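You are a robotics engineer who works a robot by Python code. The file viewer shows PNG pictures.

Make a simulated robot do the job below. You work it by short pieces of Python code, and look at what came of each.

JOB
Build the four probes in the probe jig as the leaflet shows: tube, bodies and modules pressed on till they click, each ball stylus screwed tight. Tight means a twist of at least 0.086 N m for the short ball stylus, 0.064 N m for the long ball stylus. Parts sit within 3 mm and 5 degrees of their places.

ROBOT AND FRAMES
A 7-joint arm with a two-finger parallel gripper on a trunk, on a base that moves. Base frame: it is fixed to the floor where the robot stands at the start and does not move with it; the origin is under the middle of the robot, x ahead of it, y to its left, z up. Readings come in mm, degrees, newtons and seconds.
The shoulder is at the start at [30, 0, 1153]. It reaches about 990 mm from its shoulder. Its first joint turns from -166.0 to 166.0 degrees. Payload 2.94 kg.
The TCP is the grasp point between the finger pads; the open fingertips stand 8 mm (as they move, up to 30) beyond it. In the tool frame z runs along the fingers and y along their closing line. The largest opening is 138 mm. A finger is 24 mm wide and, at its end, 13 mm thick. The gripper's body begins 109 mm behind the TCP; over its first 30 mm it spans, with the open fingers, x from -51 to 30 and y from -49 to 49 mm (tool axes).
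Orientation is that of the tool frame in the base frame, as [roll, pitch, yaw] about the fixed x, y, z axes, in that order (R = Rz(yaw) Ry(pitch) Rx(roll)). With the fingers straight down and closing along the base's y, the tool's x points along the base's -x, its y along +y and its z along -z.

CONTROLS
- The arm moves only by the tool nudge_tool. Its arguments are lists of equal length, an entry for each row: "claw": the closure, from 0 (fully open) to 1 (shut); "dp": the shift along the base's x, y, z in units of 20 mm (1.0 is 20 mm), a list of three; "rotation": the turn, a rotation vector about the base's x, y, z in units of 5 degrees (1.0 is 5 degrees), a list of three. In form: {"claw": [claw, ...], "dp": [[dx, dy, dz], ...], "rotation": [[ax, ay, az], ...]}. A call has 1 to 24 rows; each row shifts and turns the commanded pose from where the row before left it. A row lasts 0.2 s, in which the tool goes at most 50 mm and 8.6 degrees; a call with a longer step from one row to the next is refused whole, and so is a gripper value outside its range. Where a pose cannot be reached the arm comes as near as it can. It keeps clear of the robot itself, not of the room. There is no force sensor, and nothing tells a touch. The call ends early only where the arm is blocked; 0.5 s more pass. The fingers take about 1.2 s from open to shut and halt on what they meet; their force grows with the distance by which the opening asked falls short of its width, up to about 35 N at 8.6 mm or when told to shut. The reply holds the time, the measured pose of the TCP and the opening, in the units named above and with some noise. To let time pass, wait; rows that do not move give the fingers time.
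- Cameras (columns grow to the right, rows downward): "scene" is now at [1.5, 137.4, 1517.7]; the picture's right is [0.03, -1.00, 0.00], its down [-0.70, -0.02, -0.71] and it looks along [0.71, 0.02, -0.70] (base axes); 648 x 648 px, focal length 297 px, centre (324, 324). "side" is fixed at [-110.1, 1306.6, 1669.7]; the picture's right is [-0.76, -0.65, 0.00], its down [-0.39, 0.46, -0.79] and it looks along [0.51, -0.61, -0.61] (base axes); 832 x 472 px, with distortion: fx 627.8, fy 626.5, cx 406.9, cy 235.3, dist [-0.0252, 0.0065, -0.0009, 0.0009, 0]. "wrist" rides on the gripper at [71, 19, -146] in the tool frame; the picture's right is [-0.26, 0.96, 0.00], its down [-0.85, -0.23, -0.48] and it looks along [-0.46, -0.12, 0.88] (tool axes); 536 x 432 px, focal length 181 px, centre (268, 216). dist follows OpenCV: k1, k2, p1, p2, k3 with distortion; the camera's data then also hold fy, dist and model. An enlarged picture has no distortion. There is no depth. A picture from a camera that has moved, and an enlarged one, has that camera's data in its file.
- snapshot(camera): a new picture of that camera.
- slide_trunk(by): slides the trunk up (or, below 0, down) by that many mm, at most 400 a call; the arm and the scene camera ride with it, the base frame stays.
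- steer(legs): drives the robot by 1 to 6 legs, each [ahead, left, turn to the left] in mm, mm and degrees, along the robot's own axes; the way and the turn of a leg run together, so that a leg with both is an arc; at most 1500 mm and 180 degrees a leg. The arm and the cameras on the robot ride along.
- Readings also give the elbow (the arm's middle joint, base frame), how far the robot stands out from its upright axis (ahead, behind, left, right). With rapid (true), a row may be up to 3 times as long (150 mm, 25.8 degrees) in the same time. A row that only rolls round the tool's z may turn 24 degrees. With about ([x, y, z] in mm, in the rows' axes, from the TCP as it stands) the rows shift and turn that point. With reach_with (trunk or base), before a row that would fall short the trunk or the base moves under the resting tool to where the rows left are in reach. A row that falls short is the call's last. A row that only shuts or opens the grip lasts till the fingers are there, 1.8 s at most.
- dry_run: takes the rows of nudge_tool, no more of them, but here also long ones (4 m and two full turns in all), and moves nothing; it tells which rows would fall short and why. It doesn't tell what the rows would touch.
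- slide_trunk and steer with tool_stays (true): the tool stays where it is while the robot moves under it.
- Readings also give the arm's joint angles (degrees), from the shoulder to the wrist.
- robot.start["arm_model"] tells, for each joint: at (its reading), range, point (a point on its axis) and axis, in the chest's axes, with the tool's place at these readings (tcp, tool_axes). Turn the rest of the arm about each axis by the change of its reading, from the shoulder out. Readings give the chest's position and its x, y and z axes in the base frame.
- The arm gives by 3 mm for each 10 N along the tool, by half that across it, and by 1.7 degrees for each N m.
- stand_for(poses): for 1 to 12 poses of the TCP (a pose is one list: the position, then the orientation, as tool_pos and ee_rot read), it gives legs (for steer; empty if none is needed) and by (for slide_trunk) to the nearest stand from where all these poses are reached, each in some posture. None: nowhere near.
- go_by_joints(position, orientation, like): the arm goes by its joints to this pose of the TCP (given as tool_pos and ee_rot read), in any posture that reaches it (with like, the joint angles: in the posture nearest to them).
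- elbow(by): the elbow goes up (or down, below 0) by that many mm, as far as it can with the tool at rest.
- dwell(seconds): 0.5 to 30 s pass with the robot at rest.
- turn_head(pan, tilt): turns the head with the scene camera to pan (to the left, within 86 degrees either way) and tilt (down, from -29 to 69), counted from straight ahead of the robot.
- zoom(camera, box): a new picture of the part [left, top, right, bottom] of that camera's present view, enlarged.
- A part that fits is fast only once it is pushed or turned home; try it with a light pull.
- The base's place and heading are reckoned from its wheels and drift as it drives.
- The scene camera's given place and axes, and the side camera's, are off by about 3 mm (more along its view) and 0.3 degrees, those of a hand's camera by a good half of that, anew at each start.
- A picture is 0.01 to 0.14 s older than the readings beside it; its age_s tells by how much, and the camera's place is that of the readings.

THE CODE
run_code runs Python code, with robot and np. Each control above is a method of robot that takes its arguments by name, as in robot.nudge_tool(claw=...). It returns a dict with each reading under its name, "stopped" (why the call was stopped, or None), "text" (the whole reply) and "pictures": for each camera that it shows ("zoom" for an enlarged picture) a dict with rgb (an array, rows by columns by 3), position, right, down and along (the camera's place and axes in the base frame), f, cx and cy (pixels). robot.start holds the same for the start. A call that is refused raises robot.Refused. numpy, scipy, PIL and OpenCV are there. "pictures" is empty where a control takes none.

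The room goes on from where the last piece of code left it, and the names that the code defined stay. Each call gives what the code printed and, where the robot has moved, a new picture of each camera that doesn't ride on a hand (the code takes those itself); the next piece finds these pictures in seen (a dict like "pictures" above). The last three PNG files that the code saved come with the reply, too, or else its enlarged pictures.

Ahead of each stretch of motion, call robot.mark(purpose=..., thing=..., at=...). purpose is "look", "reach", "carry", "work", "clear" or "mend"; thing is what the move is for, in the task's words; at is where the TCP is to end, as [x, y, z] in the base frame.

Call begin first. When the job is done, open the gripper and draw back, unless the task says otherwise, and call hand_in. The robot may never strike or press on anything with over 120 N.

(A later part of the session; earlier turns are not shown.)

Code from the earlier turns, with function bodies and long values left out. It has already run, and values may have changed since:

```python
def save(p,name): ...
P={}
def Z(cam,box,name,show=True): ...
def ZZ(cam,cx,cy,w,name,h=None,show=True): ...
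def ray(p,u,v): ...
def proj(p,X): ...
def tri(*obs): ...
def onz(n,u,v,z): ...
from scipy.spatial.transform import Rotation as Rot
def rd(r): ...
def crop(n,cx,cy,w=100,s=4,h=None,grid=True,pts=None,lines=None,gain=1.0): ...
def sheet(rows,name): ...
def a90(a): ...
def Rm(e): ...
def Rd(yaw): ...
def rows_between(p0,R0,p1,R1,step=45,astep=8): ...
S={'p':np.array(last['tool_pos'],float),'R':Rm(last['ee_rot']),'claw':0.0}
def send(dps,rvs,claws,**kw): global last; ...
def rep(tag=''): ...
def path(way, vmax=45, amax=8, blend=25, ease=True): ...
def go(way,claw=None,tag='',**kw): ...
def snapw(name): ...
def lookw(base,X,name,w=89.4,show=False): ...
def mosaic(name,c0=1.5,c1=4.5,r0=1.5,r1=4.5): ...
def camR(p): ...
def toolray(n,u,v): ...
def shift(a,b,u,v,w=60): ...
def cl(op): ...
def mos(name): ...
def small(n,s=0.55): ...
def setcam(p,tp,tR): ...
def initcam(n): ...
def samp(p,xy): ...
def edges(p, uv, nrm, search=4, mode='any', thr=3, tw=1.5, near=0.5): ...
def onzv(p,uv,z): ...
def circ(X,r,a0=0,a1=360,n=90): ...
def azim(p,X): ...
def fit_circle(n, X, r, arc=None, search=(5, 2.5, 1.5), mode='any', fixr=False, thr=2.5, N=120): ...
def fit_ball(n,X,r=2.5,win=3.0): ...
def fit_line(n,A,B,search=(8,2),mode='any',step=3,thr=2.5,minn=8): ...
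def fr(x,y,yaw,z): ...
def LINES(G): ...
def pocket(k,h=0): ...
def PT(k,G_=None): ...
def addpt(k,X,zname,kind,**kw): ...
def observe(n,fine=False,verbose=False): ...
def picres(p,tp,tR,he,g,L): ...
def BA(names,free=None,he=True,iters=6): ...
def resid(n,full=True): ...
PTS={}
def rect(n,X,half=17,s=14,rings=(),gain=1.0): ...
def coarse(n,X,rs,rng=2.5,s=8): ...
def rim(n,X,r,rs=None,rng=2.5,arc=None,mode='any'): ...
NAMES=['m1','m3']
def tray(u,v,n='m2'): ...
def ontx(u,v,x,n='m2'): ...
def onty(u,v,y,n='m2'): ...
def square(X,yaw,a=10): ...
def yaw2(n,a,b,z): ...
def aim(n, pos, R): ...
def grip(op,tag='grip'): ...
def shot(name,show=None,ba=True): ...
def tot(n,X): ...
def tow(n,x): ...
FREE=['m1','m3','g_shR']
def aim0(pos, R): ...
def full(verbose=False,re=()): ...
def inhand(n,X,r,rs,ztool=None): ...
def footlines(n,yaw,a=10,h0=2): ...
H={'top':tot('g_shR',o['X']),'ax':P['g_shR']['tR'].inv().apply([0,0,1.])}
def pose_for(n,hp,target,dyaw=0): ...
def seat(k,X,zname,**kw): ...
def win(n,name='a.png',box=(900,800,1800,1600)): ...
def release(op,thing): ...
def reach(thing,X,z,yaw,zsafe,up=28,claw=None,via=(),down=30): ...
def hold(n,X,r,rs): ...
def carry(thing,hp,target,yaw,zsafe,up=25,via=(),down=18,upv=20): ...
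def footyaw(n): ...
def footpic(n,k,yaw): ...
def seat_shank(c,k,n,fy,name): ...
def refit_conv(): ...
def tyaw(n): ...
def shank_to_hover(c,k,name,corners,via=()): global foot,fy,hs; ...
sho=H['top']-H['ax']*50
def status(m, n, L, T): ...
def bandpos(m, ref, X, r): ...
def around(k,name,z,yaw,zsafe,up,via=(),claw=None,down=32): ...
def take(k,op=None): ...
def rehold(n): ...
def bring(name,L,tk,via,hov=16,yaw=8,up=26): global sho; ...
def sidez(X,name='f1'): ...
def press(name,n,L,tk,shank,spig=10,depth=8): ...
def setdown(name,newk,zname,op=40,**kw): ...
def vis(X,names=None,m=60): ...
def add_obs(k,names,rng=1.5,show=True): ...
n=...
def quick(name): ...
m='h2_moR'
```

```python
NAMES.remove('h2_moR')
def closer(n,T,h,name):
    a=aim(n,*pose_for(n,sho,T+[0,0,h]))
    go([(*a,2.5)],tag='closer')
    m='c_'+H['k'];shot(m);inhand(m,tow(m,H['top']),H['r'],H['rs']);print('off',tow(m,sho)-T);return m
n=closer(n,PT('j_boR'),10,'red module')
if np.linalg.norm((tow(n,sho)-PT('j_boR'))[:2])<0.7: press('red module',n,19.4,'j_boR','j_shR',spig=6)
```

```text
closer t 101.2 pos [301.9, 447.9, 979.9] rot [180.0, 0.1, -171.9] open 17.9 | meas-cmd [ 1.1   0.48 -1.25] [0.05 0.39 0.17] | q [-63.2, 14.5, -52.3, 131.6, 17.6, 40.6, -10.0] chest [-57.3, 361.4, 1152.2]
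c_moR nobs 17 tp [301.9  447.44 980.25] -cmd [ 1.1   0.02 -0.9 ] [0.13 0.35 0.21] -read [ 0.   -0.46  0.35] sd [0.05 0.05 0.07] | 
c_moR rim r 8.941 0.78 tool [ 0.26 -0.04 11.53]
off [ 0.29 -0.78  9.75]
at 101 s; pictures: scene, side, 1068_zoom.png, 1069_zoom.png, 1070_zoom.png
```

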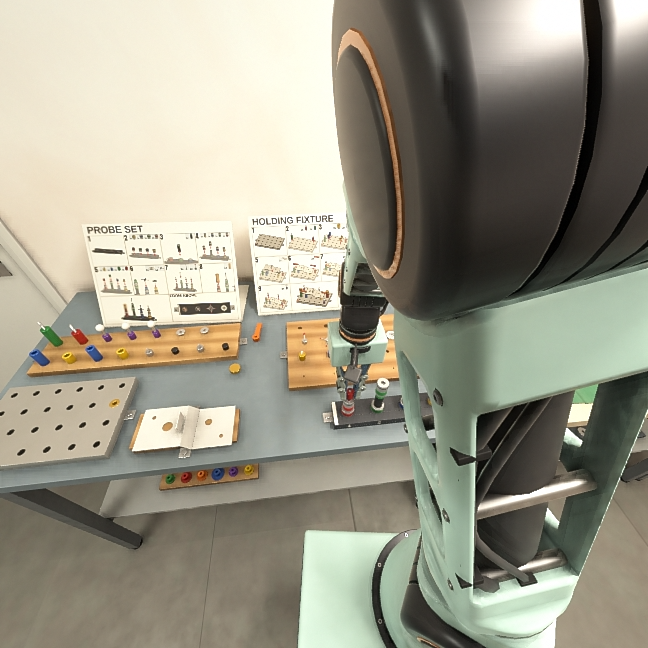

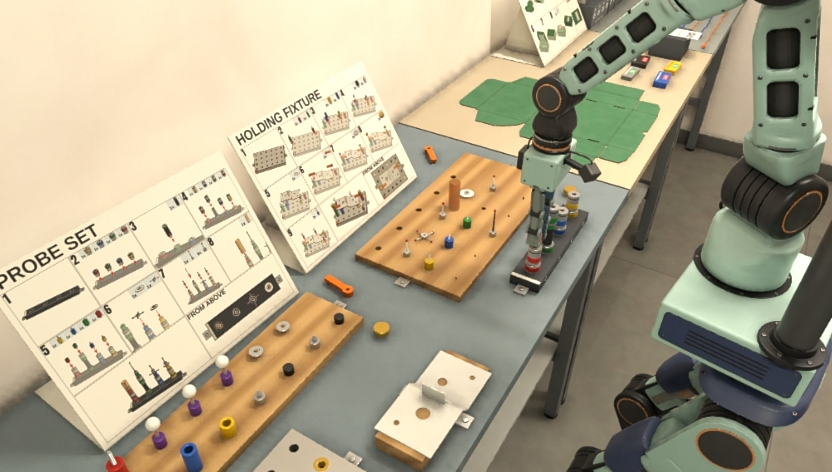

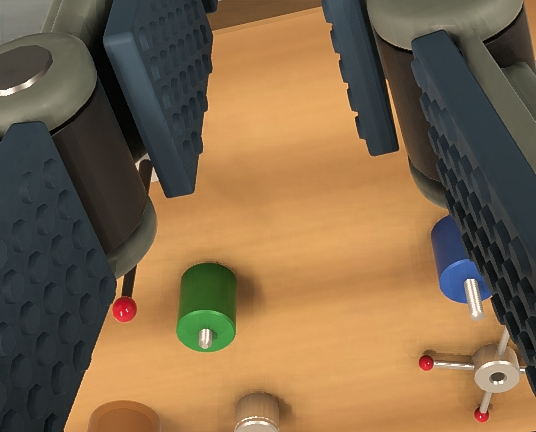

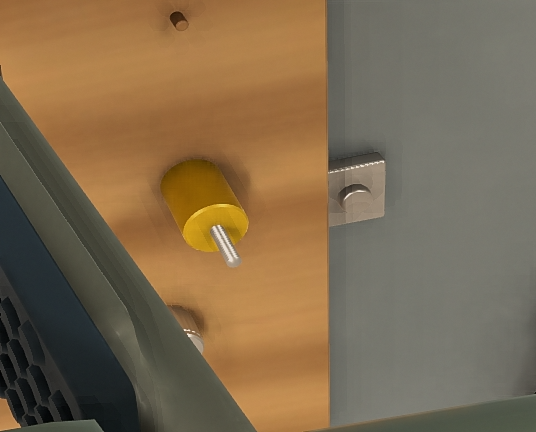

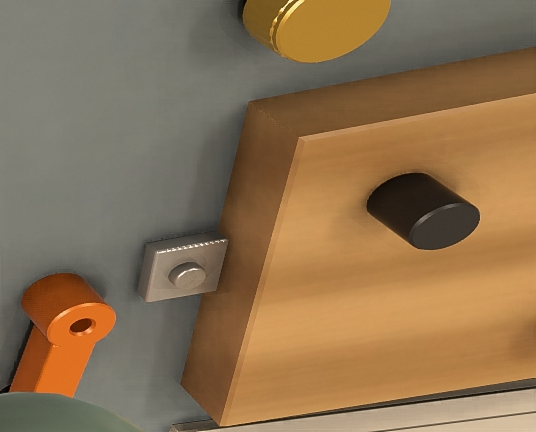

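```python
FREE.remove('h_moR');FREE.append('c_moR')
P[n]['cp']=P[n]['cp']+[0,0.25,0]
press('red module',n,19.4,'j_boR','j_shR',spig=6.5)
```

```text
press t 102.6 pos [301.2, 447.4, 970.7] rot [-180.0, 0.5, -171.9] open 17.9 | meas-cmd [ 0.71 -1.06  7.29] [0.13 0.04 0.17] | q [-61.5, 16.0, -50.6, 132.2, 19.9, 38.7, -12.0] chest [-57.3, 359.1, 1152.1]
p_moR nobs 18 tp [301.44 448.15 970.31] -cmd [ 0.96 -0.32  6.9 ] [0.23 0.12 0.23] -read [ 0.24  0.75 -0.39] sd [0.05 0.04 0.07] | 
p_moR force ~26.0 N side [-0.15 -0.09] slip -0.09 dy 0.06 r 8.962 top z 958.69 gap -0.29
pull t 103.4 pos [300.7, 449.2, 972.1] rot [-180.0, 0.4, -172.0] open 17.9 | meas-cmd [ 0.21  0.74 -2.31] [0.12 0.14 0.07] | q [-62.2, 15.2, -51.1, 132.3, 18.8, 39.1, -10.9] chest [-56.5, 358.7, 1151.9]
u_moR nobs 18 tp [300.67 448.31 972.73] -cmd [ 0.19 -0.15 -1.67] [0.19 0.14 0.24] -read [-0.03 -0.89  0.63] sd [0.05 0.05 0.07] | 
u_moR force ~-2.6 N side [-0.92  0.08] slip -0.08 dy 0.06 r 8.959 top z 961.13 gap 2.14
shank shift in the hand picture [-0.03  1.95] if it had stayed [0.02 0.64]
at 103 s; pictures: scene, side, a.png, sh.png, f1.png
```

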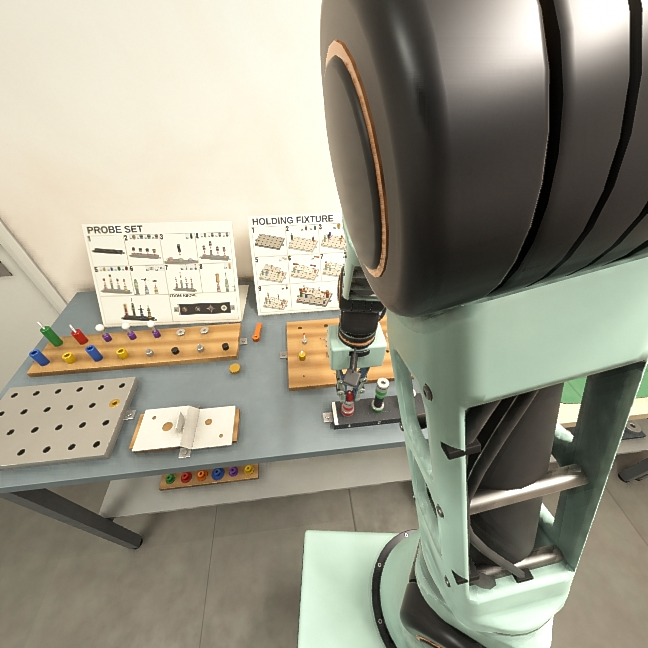

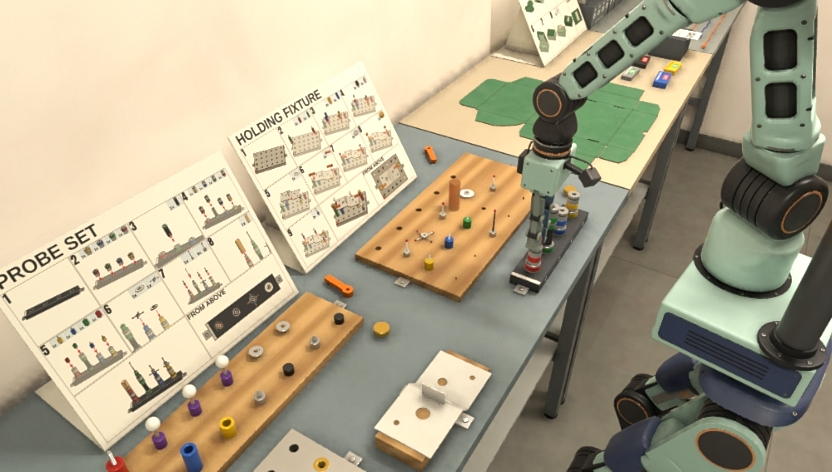

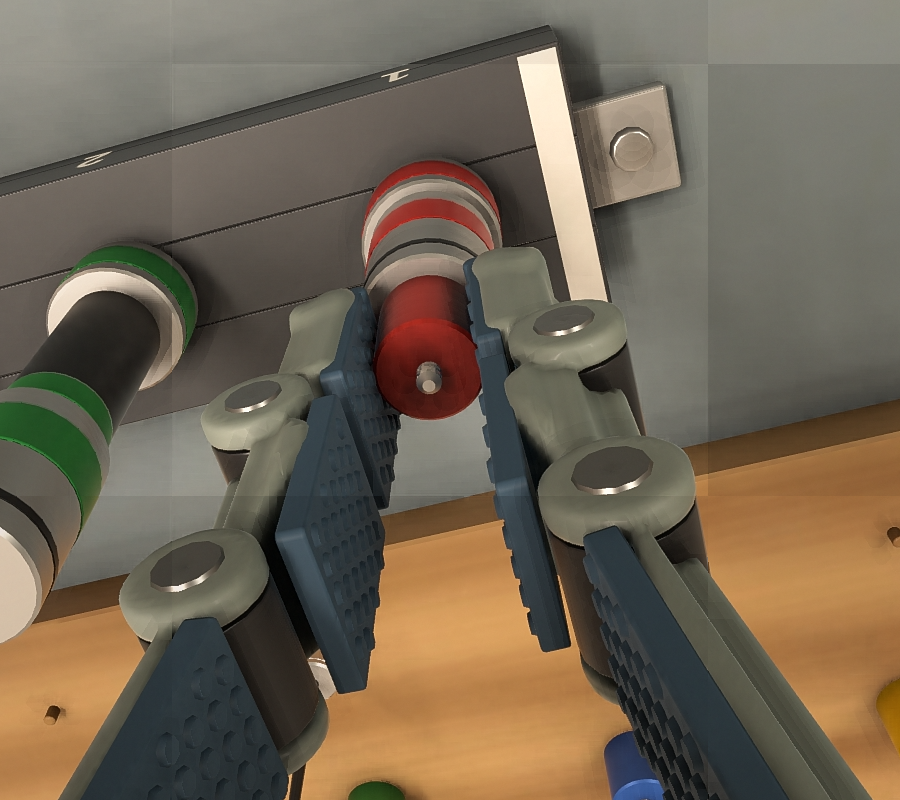

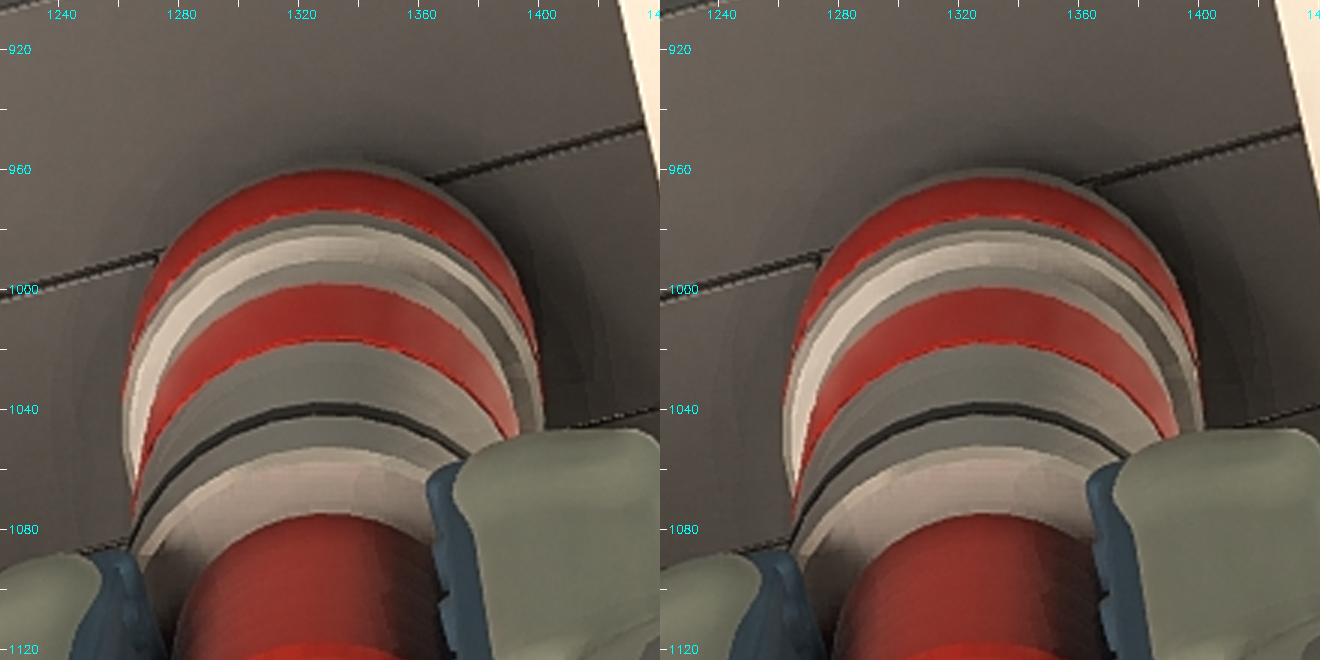

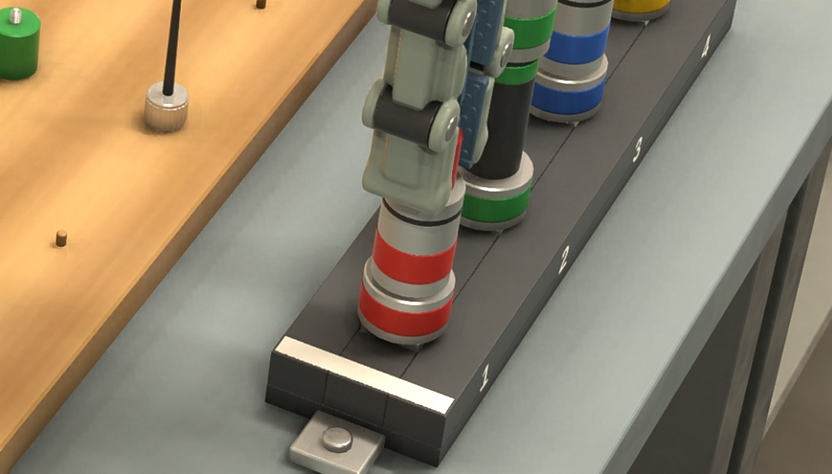

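```python
P['sp']=P['f1']
robot.mark(purpose='work',thing='set the red probe back in its pocket',at=P['p_moR']['tp'].round(1).tolist())
go([(S['p']+[0,0,-3.2],None,3.2)],tag='down')
sidez(PT('j_shR')+[0,0,15])
print('shank moved in side picture',shift('sp','f1',405,315,22),'body',shift('sp','f1',412,262,22),'jig',shift('sp','f1',330,400,30))
sheet([[crop('sp',415,260,220,3),crop('f1',415,260,220,3)]],'sh.png')
```

```text
down t 103.9 pos [301.5, 448.7, 970.7] rot [-180.0, 0.4, -171.9] open 17.9 | meas-cmd [ 1.01  0.24 -0.51] [0.12 0.14 0.17] | q [-61.7, 15.6, -50.7, 132.3, 19.3, 38.8, -11.4] chest [-56.4, 358.8, 1152.2]
shank moved in side picture [-0.6  4.8] body [-0.97  4.78] jig [ 0. -0.]
at 104 s; pictures: scene, side, f1.png, sh.png
```

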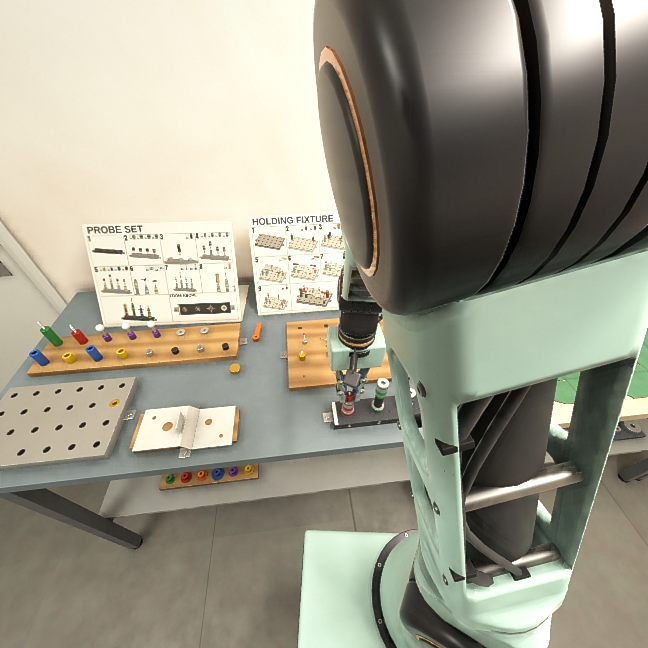

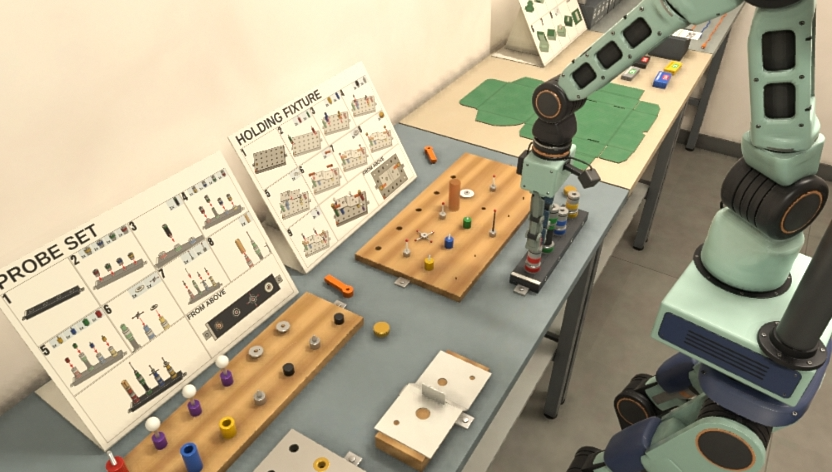

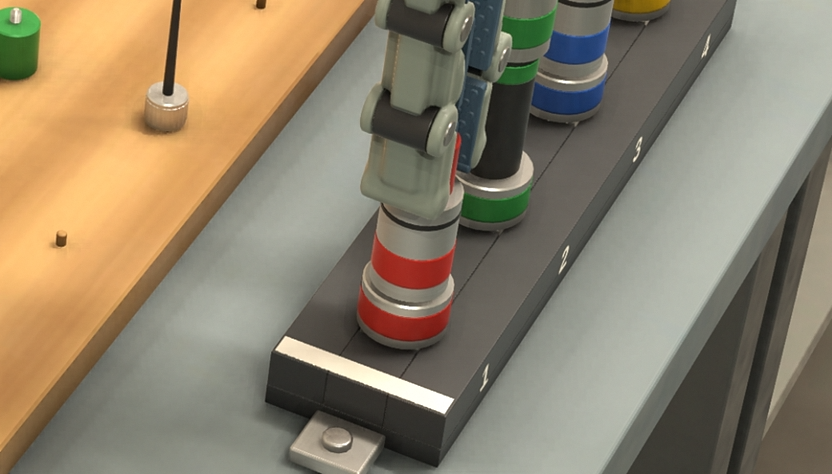

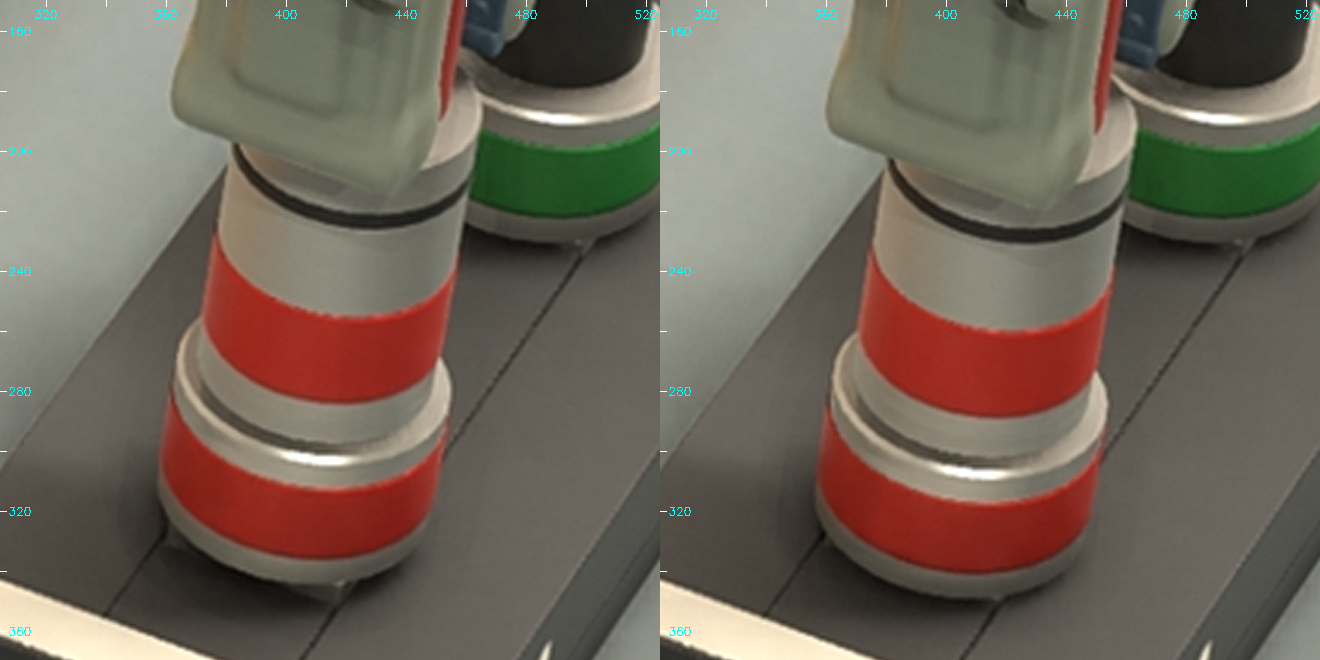

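```python
release(34,'red module')
seat('j_moR',tow('p_moR',H['top']),'z_jmo',r=9.0,rs=[9.0])
def go(way,claw=None,tag='',settle=0,**kw):
    dps,rvs=path(way,**kw)
    dps+=[np.zeros(3)]*settle;rvs+=[np.zeros(3)]*settle
    c=S['claw'] if claw is None else claw
    r=send(dps,rvs,[c]*len(dps));rep(tag);return r
def carry(thing,hp,target,yaw,zsafe,up=25,via=(),down=18,upv=20):
    R=Rd(yaw);a0=R.apply(H['ax']);R=Rot.from_rotvec(np.cross(a0,[0,0,1]))*R
    a=aim0(np.array(target)-R.apply(hp),R)
    robot.mark(purpose='carry',thing=thing,at=a[0].round(1).tolist())
    s=S['p']+[0,0,up];e=a[0]+[0,0,down]
    w=[(s,None,upv)];R0=S['R'];Rf=lambda f:Rot.from_rotvec(f*(a[1]*R0.inv()).as_rotvec())*R0
    w+=[(np.array(v,float),Rf((i+1)/(len(via)+1))) for i,v in enumerate(via)]
    w+=[(e,a[1],24),(a[0]+[0,0,3],a[1],8),(a[0],a[1],1.5)]   # a slow end lets the arm settle
    go(w,tag='carry')
def press(name,n,L,tk,shank,spig=10,depth=8):
    k=H['k'];T=PT(tk)
    a=aim(n,*pose_for(n,sho,T+[0,0,spig+2]));b=aim(n,*pose_for(n,sho,T+[0,0,0.5]));c=aim(n,*pose_for(n,sho,T+[0,0,-depth]))
    robot.mark(purpose='work',thing='press the %s home'%name,at=(b[0]+[0,0,-0.5]).round(1).tolist())
    go([(*a,3),(*b,4),(*c,3.5)],tag='press');PTS[tk]['on']=False
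    m='p_'+k;shot(m);gap=status(m,n,L,T);win(m)
    X=PT(shank);P['sp']=sidez(X+[0,0,25])
    if abs(gap)>0.5: return False
    robot.mark(purpose='work',thing='light pull on the '+name,at=(b[0]+[0,0,2.5]).round(1).tolist())
    go([(S['p']+[0,0,depth+3],None,5.5)],tag='pull')
    u_='u_'+k;shot(u_);status(u_,n,L,T)
    az=np.radians(azim(P[m],X));u,v=proj(P[m],X+[14.8*np.cos(az),14.8*np.sin(az),-3])
    print('shank shift in the hand picture',shift(m,u_,int(u),int(v),9),'if it had stayed',proj(P[u_],X+[14.8*np.cos(az),14.8*np.sin(az),-3])-[u,v])
    sidez(X+[0,0,25]);u2,v2=proj(P['f1'],X+[-5,5,-12])
    sheet([[crop(m,u,v+40,220,3),crop(u_,u,v+40,220,3)],[crop('sp',u2,v2-60,220,3),crop('f1',u2,v2-60,220,3)]],'sh.png')
    return True
n=around('moB','blue module',909,8,0,30,via=[[335,453,1002],[445,482,958]])
assert abs(tot(n,PT('moB'))[1])<0.9
take('moB')
n=bring('blue module to the blue body',19.2,'j_boB',[[467,478,972],[445,435,1002],[400,340,1006],[355,315,1005]],hov=12,up=22)
```

```text
release t 104.4 pos [301.5, 448.7, 970.8] rot [-180.0, 0.4, -171.9] open 34.5 | meas-cmd [ 1.01  0.24 -0.41] [0.12 0.14 0.17] | q [-61.7, 15.7, -50.6, 132.3, 19.3, 38.8, -11.4] chest [-56.5, 358.7, 1152.2]
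reach t 106.8 pos [472.8, 488.3, 907.3] rot [-180.0, 0.3, -171.8] open 34.5 | meas-cmd [ 0.49  0.18 -2.49] [ 0.13 -0.09  0.37] | q [-42.2, 44.9, -38.2, 98.7, 35.4, 48.7, -20.2] chest [-56.7, 359.7, 1152.8]
o_moB nobs 14 tp [472.4  487.87 908.49] -cmd [ 0.09 -0.25 -1.29] [ 0.15 -0.08  0.39] -read [-0.4  -0.43  1.19] sd [0.02 0.03 0.03] | 
o_moB nobs 14 tp [472.42 487.9  908.44] -cmd [ 0.11 -0.22 -1.34] [ 0.15 -0.08  0.38] -read [-0.38 -0.4   1.14] sd [0.11 0.1  0.1 ] | bF(0.5,0.2) bB(0.3,0.4) bLf(0.1,0.0) jB(-0.3,-0.9) stA(0.0,0.0) stC(0.1,0.0) stL(-0.0,0.0) sb1(-0.2,0.3) sb2(0.1,-0.2) sb3(0.0,-0.1) disc(-0.1,-0.1) moG(-0.3,0.2) moB(-0.1,-0.0) moY(0.1,0.1)
[472.79 487.62 895.76] in tool [-0.27 -0.34 12.68]
grip t 107.6 pos [472.0, 488.8, 909.8] rot [179.9, 0.3, -172.4] open 18.0 | meas-cmd [-0.31  0.68  0.01] [ 0.23 -0.07 -0.23] | q [-42.4, 44.9, -38.3, 98.7, 35.4, 48.8, -19.7] chest [-56.7, 359.7, 1152.8]
g_moB nobs 12 tp [472.45 487.99 909.49] -cmd [ 0.14 -0.13 -0.29] [ 0.15 -0.09 -0.14] -read [ 0.45 -0.81 -0.31] sd [0.03 0.03 0.03] | 
g_moB rim r 8.989 0.62 tool [-0.44  0.02 13.76]
moved by [0.15 0.46 0.  ]
carry t 110.6 pos [321.4, 309.4, 985.1] rot [-180.0, 0.3, -172.4] open 18.0 | meas-cmd [ 0.45 -1.09 -0.37] [ 0.02  0.35 -0.19] | q [-41.3, 16.2, -54.3, 129.5, 19.7, 42.3, -34.5] chest [-56.7, 359.8, 1152.3]
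h_moB nobs 22 tp [320.85 310.3  985.27] -cmd [-0.1  -0.18 -0.2 ] [ 0.02  0.39 -0.05] -read [-0.55  0.9   0.17] sd [0.05 0.05 0.08] | 
h_moB nobs 22 tp [320.87 310.28 985.27] -cmd [-0.08 -0.21 -0.2 ] [ 0.02  0.39 -0.05] -read [-0.53  0.88  0.17] sd [0.11 0.12 0.12] | bF(0.0,-0.2) bR(-0.4,-0.3) bB(0.5,0.7) bLf(-0.0,0.1) jF(0.6,-0.3) jB(0.4,0.1) jR(0.5,0.2) sF(-0.2,0.1) sB(-0.1,0.1) w1(0.3,-0.2) stC(-0.0,-0.0) stL(-0.1,0.1) sb1(0.0,0.3) sb2(0.1,0.0) sb3(0.0,-0.0) sb4(0.1,0.1) disc(0.1,-0.1) j_boY(0.0,-0.1) moG(0.2,-0.1) moY(-0.3,-0.1) j_boG(-0.0,-0.0) j_moR(0.0,-0.0)
g_moB rim r 8.989 0.62 tool [-0.44  0.03 13.77]
h_moB rim r 8.961 0.74 tool [-0.41  0.03 13.77]
shoulder [321.35 310.36 952.3 ] target [321.48 309.82 939.56] off [-0.13  0.54 12.75]
at 111 s; pictures: scene, side, a.png
```

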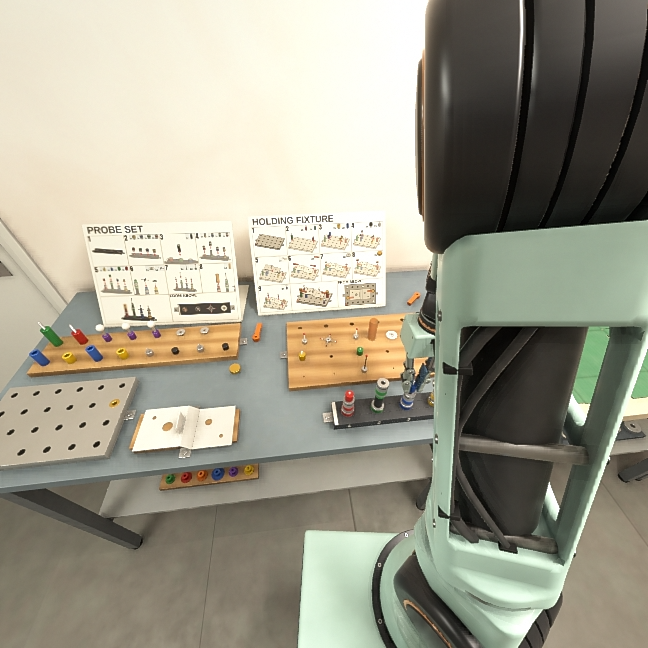

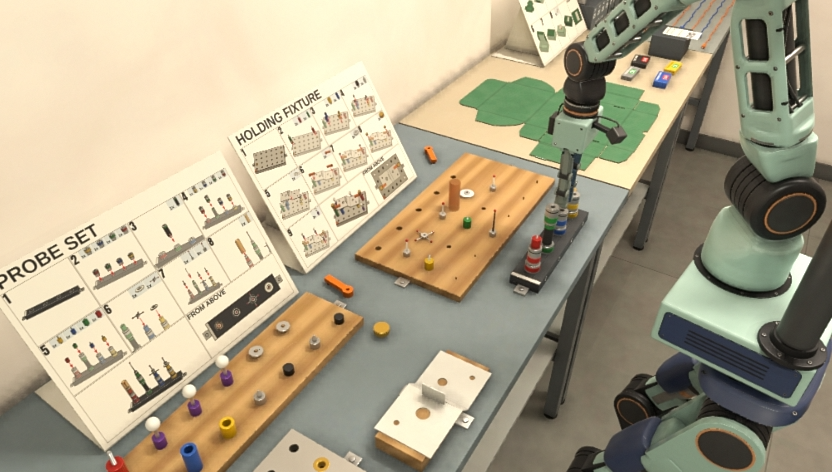

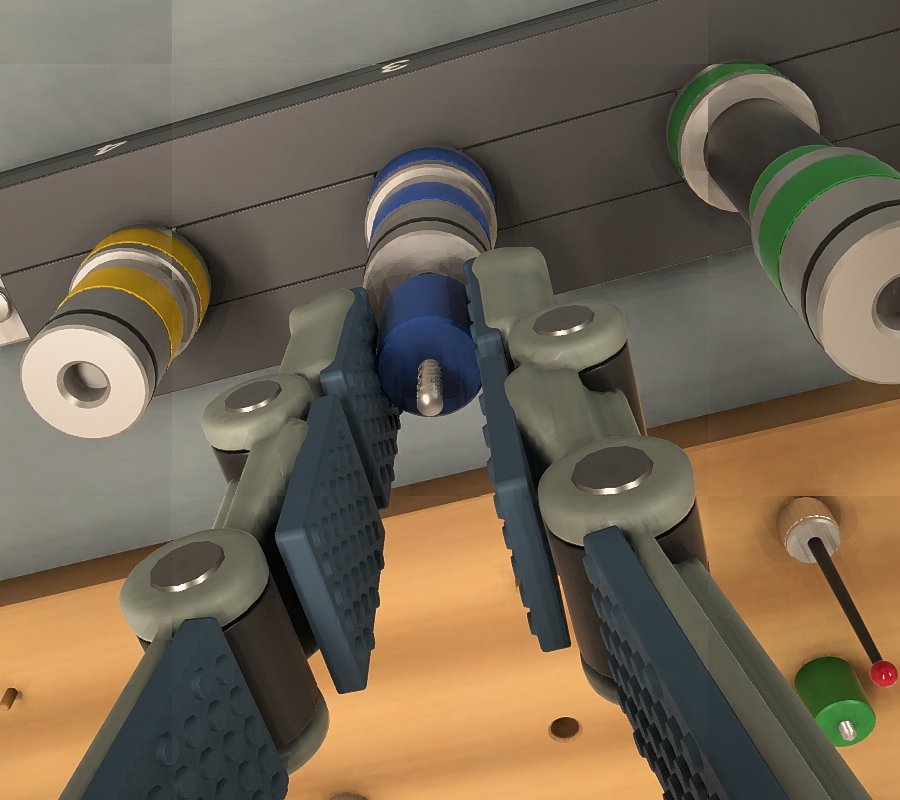

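```python
print(press('blue module',n,19.2,'j_boB','j_shB',spig=7))
```

```text
press t 112.2 pos [322.5, 309.4, 971.2] rot [180.0, 0.5, -172.3] open 18.0 | meas-cmd [ 1.44 -0.53  6.48] [ 0.02  0.2  -0.09] | q [-38.5, 18.4, -51.9, 129.8, 22.8, 40.5, -37.3] chest [-58.3, 359.6, 1153.5]
p_moB nobs 20 tp [321.7  309.51 972.18] -cmd [ 0.64 -0.42  7.46] [ 0.08  0.26 -0.13] -read [-0.8   0.11  0.98] sd [0.04 0.05 0.06] | 
p_moB force ~25.5 N side [ 0.72 -0.21] slip 0.28 dy -0.05 r 8.948 top z 958.70 gap -0.06
pull t 113.1 pos [321.5, 309.6, 974.2] rot [-179.9, 0.7, -172.2] open 18.0 | meas-cmd [ 0.44 -0.33 -1.52] [-0.05 -0.02  0.01] | q [-39.3, 17.4, -52.4, 130.3, 21.7, 40.2, -36.4] chest [-57.0, 359.8, 1152.9]
u_moB nobs 22 tp [321.45 309.75 974.06] -cmd [ 0.39 -0.19 -1.67] [-0.03  0.03 -0.05] -read [-0.05  0.15 -0.14] sd [0.04 0.05 0.06] | 
u_moB force ~-4.9 N side [0.47 0.03] slip 0.36 dy -0.05 r 8.952 top z 960.65 gap 1.90
shank shift in the hand picture [ 0.19 -0.07] if it had stayed [-0.36 -2.63]
True
at 113 s; pictures: scene, side, a.png, f1.png, sh.png
```

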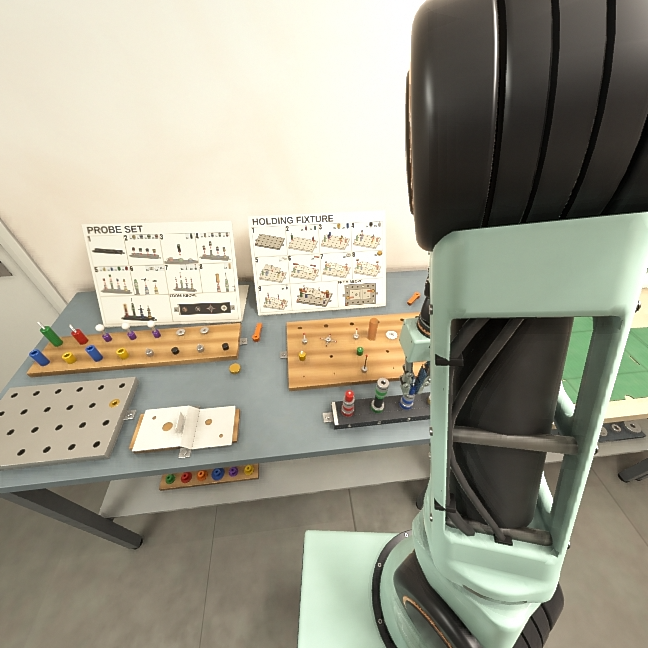

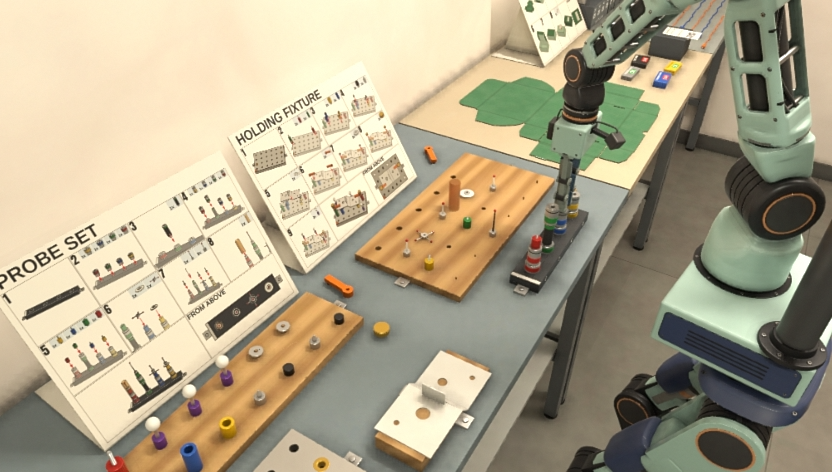

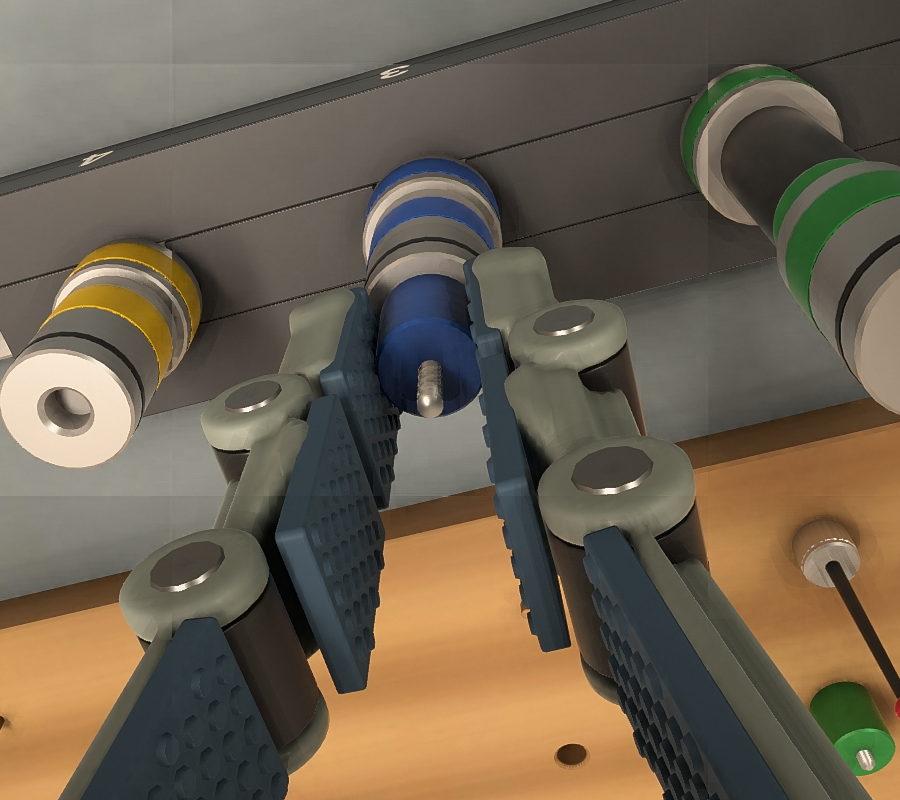

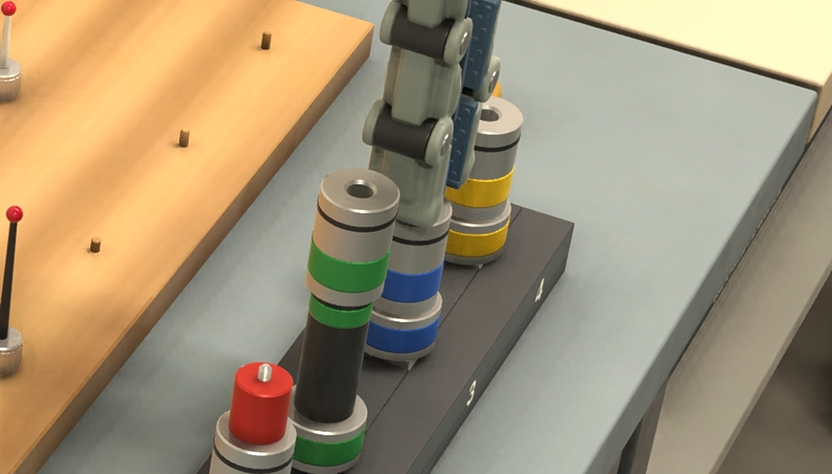

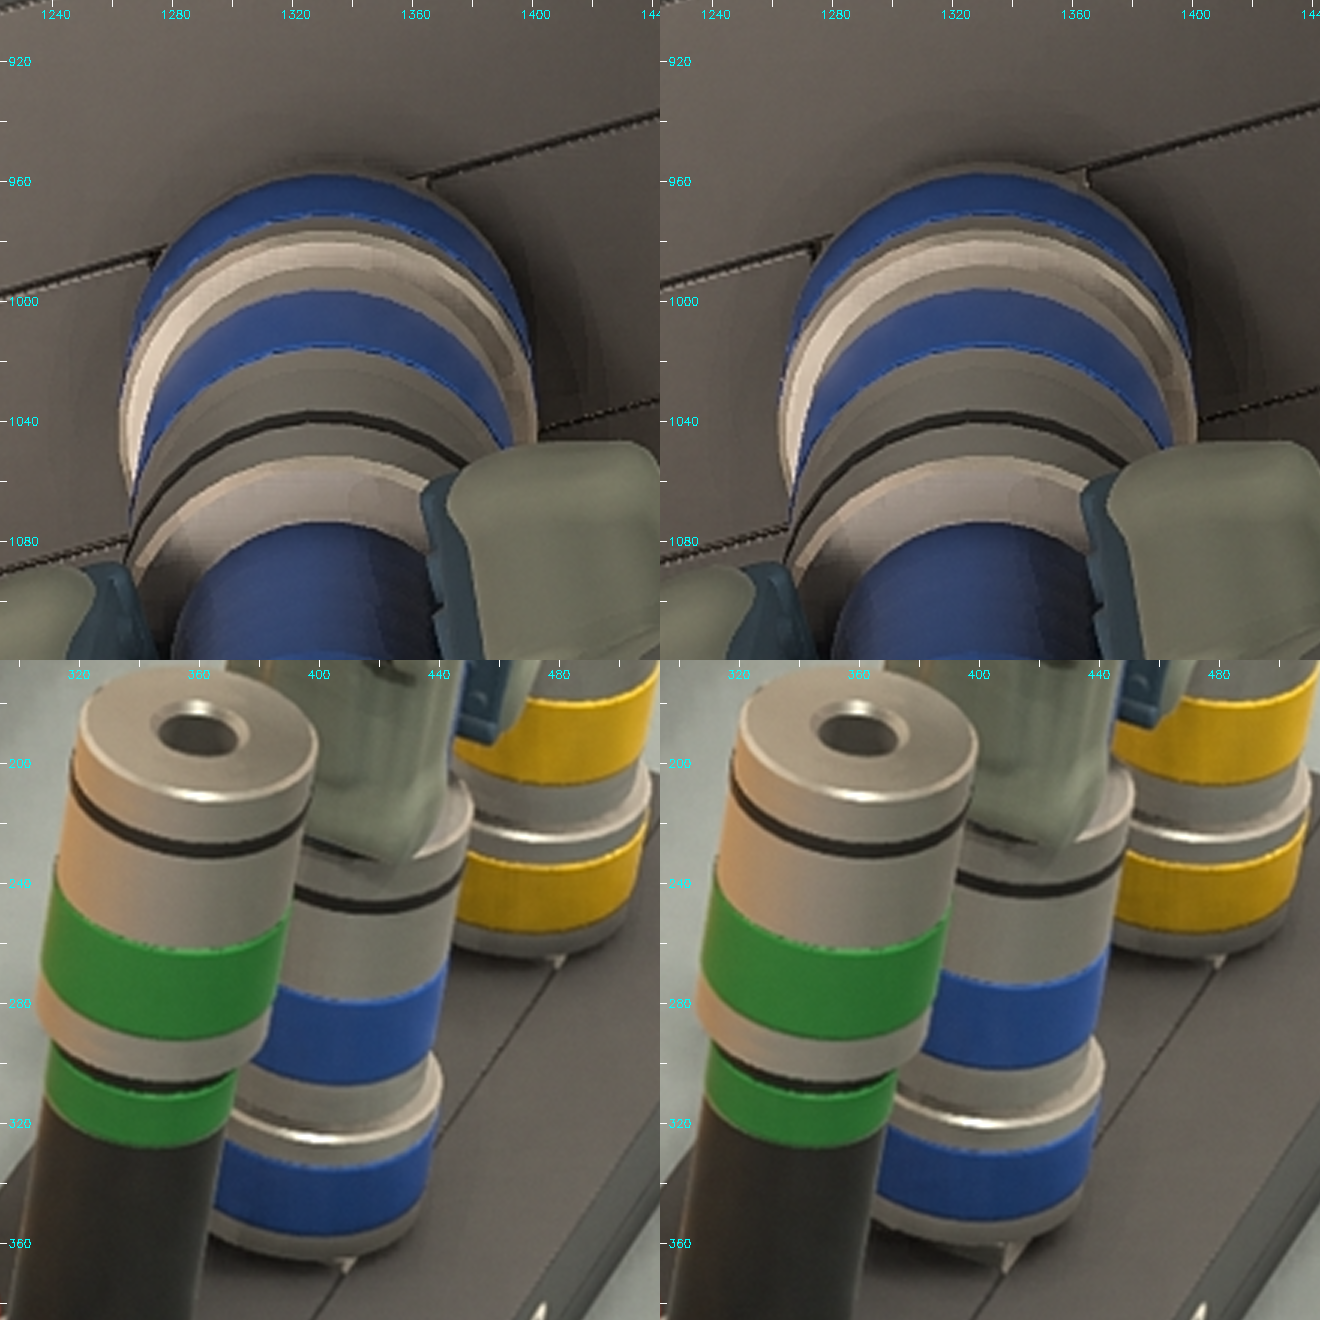

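```python
setdown('blue module','j_moB','z_jmo',op=34)
n=around('moY','yellow module',909,8,0,36,via=[[355,316,1010],[400,350,1005],[435,460,988],[457,545,962]],down=36)
assert abs(tot(n,PT('moY'))[1])<0.9
take('moY')
n=bring('yellow module to the yellow body',19.2,'j_boY',[[457,548,970],[440,460,1000],[400,285,1006],[363,246,1005]],hov=12,up=22)
```

```text
down t 113.4 pos [322.0, 309.0, 972.2] rot [-179.9, 0.8, -172.3] open 18.0 | meas-cmd [ 0.94 -0.93 -0.32] [-0.04 -0.11 -0.09] | q [-39.0, 17.6, -52.1, 130.4, 22.1, 39.9, -36.8] chest [-57.1, 359.9, 1153.1]
release t 114.2 pos [321.6, 309.6, 972.2] rot [-179.9, 0.8, -172.3] open 34.9 | meas-cmd [ 0.54 -0.33 -0.32] [-0.04 -0.11 -0.09] | q [-38.8, 17.8, -51.9, 130.5, 22.3, 39.8, -36.9] chest [-57.1, 359.8, 1153.1]
reach t 117.2 pos [461.4, 566.6, 909.4] rot [-179.9, -0.1, -172.3] open 34.9 | meas-cmd [ 0.28 -0.65 -0.59] [-0.01  0.2  -0.06] | q [-49.6, 46.8, -37.7, 94.7, 34.9, 51.0, -9.9] chest [-57.0, 359.9, 1153.3]
o_moY nobs 9 tp [461.68 567.13 908.67] -cmd [ 0.55 -0.12 -1.32] [ 0.05  0.2  -0.09] -read [ 0.28  0.53 -0.73] sd [0.06 0.04 0.07] | 
o_moY nobs 9 tp [461.68 567.11 908.67] -cmd [ 0.56 -0.13 -1.32] [ 0.04  0.2  -0.09] -read [ 0.28  0.51 -0.73] sd [0.13 0.11 0.11] | bF(0.3,0.4) bB(-0.0,-0.0) bLf(-0.1,-0.3) jB(-0.2,-0.6) stC(0.1,-0.0) sb2(-0.2,-0.0) disc(0.1,-0.0) moG(0.0,0.0) moY(0.2,0.1)
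[461.54 566.89 895.73] in tool [ 0.14 -0.19 12.94]
grip t 117.9 pos [461.8, 567.6, 908.9] rot [-179.9, -0.1, -172.3] open 18.1 | meas-cmd [ 0.68  0.35 -1.09] [-0.01  0.2  -0.06] | q [-49.7, 46.7, -37.8, 94.6, 34.9, 51.1, -9.8] chest [-57.1, 359.8, 1153.3]
g_moY nobs 8 tp [461.53 567.   909.54] -cmd [ 0.41 -0.25 -0.46] [ 0.05  0.18 -0.09] -read [-0.27 -0.6   0.64] sd [0.07 0.05 0.07] | 
g_moY rim r 8.999 0.76 tool [-0.22  0.05 13.8 ]
moved by [0.19 0.17 0.  ]
carry t 121.3 pos [331.8, 241.6, 984.9] rot [-179.9, -0.1, -172.3] open 18.1 | meas-cmd [ 0.99  0.27 -0.69] [-0.02  0.26 -0.12] | q [-28.1, 20.7, -52.6, 124.5, 23.3, 45.0, -47.4] chest [-57.1, 359.8, 1153.3]
h_moY nobs 20 tp [331.41 241.58 985.02] -cmd [ 0.6   0.25 -0.57] [ 0.01  0.27 -0.1 ] -read [-0.39 -0.02  0.12] sd [0.05 0.07 0.08] | 
h_moY nobs 20 tp [331.42 241.58 985.04] -cmd [ 0.6   0.26 -0.55] [ 0.    0.27 -0.1 ] -read [-0.38 -0.02  0.14] sd [0.11 0.12 0.12] | bF(-0.1,-0.2) bR(-0.2,-0.5) bB(0.7,0.6) bLf(-0.3,-0.2) jF(0.5,-0.3) jB(-0.1,0.3) jR(0.6,0.5) sF(-0.1,0.0) sB(0.2,0.2) stA(0.1,-0.0) stB(0.1,-0.0) stC(0.1,0.1) stL(0.2,0.1) sb1(-0.1,0.3) sb2(-0.0,-0.0) sb3(-0.2,-0.0) sb4(0.1,0.1) moG(0.1,-0.1) j_boG(-0.1,-0.0) j_moB(-0.0,-0.0)
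g_moY rim r 8.999 0.76 tool [-0.22  0.06 13.81]
h_moY rim r 8.969 0.63 tool [-0.19  0.06 13.81]
shoulder [331.6  241.64 952.03] target [331.42 240.54 939.56] off [ 0.17  1.09 12.48]
at 121 s; pictures: scene, side, a.png
```

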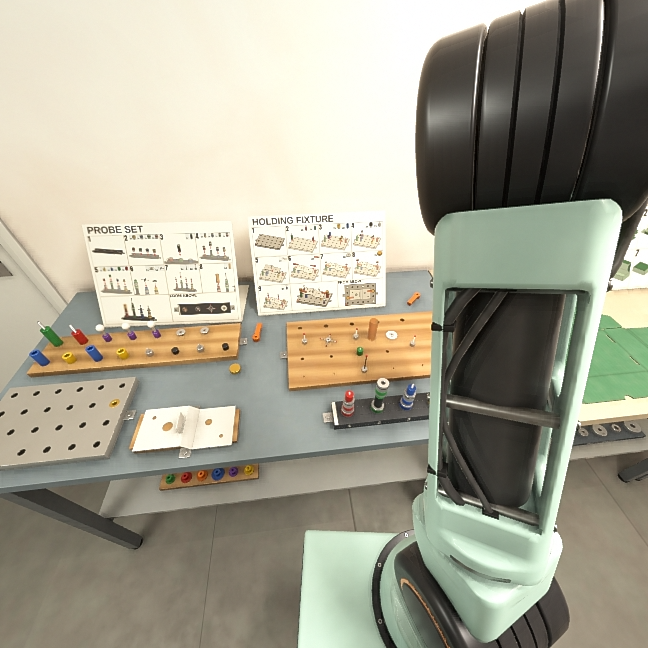

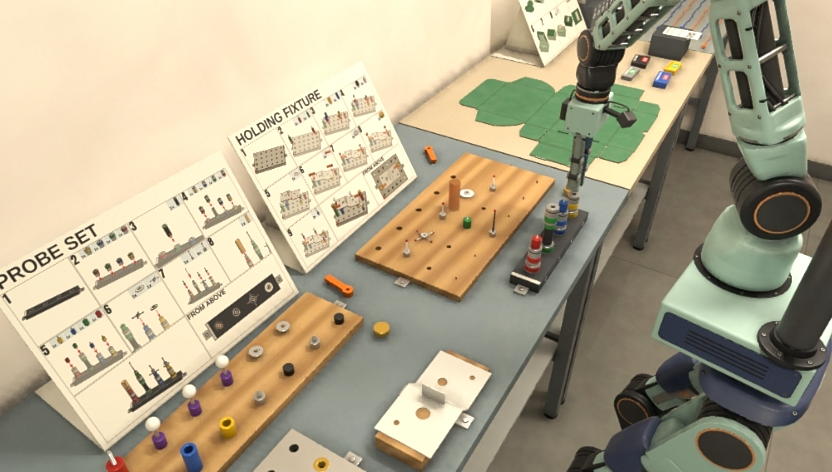

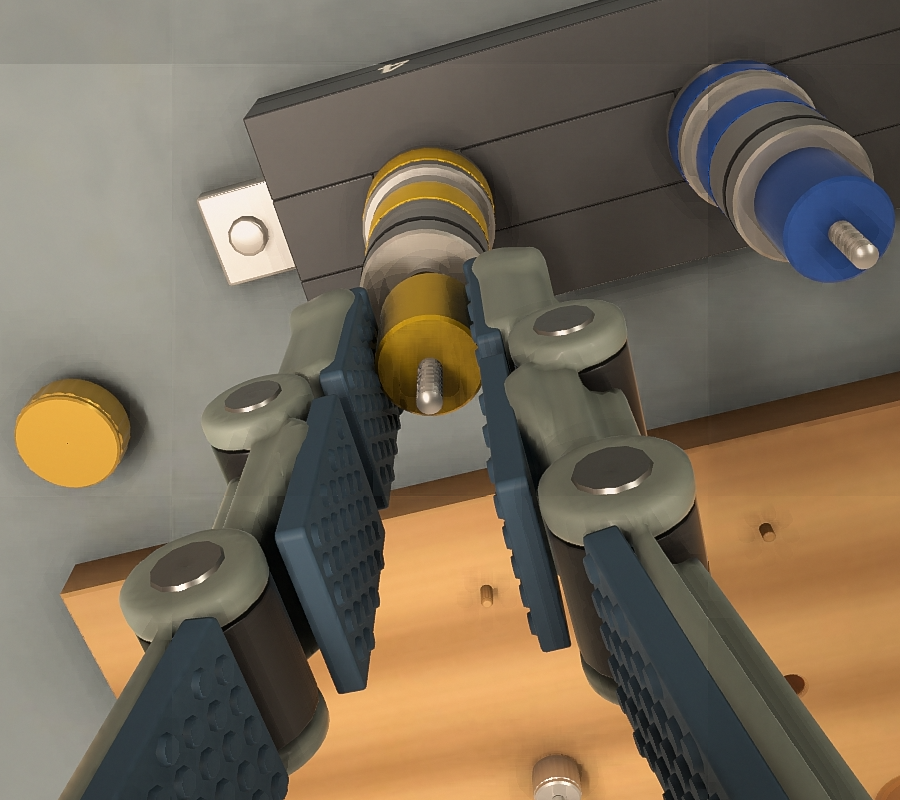

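```python
P[n]['cp']=P[n]['cp']+[0,0.5,0]
print(press('yellow module',n,19.2,'j_boY','j_shY',spig=7))
```

```text
press t 123.0 pos [331.5, 241.0, 972.0] rot [-180.0, 0.1, -172.4] open 18.1 | meas-cmd [0.87 0.29 6.88] [ 0.07  0.1  -0.22] | q [-25.8, 22.6, -50.5, 124.8, 25.6, 43.3, -49.6] chest [-58.1, 360.9, 1152.8]
p_moY nobs 17 tp [331.51 240.29 972.34] -cmd [ 0.88 -0.42  7.23] [ 0.04  0.14 -0.13] -read [ 0.01 -0.71  0.34] sd [0.04 0.06 0.08] | 
p_moY force ~25.9 N side [ 0.28 -0.18] slip 0.08 dy -0.02 r 8.961 top z 958.61 gap -0.15
pull t 123.8 pos [331.2, 240.7, 973.9] rot [-179.9, 0.0, -172.4] open 18.1 | meas-cmd [ 0.57 -0.01 -2.22] [-0.05  0.18 -0.22] | q [-26.5, 21.8, -51.0, 125.0, 24.6, 43.5, -48.6] chest [-56.7, 359.2, 1151.6]
u_moY nobs 17 tp [330.73 240.72 974.61] -cmd [ 0.1   0.   -1.51] [-0.02  0.25 -0.18] -read [-0.47  0.02  0.71] sd [0.05 0.06 0.09] | 
u_moY force ~-3.2 N side [-0.5   0.25] slip 0.10 dy -0.05 r 8.958 top z 960.90 gap 2.14
shank shift in the hand picture [3.3  1.72] if it had stayed [-1.1   1.69]
True
at 124 s; pictures: scene, side, a.png, f1.png, sh.png
```

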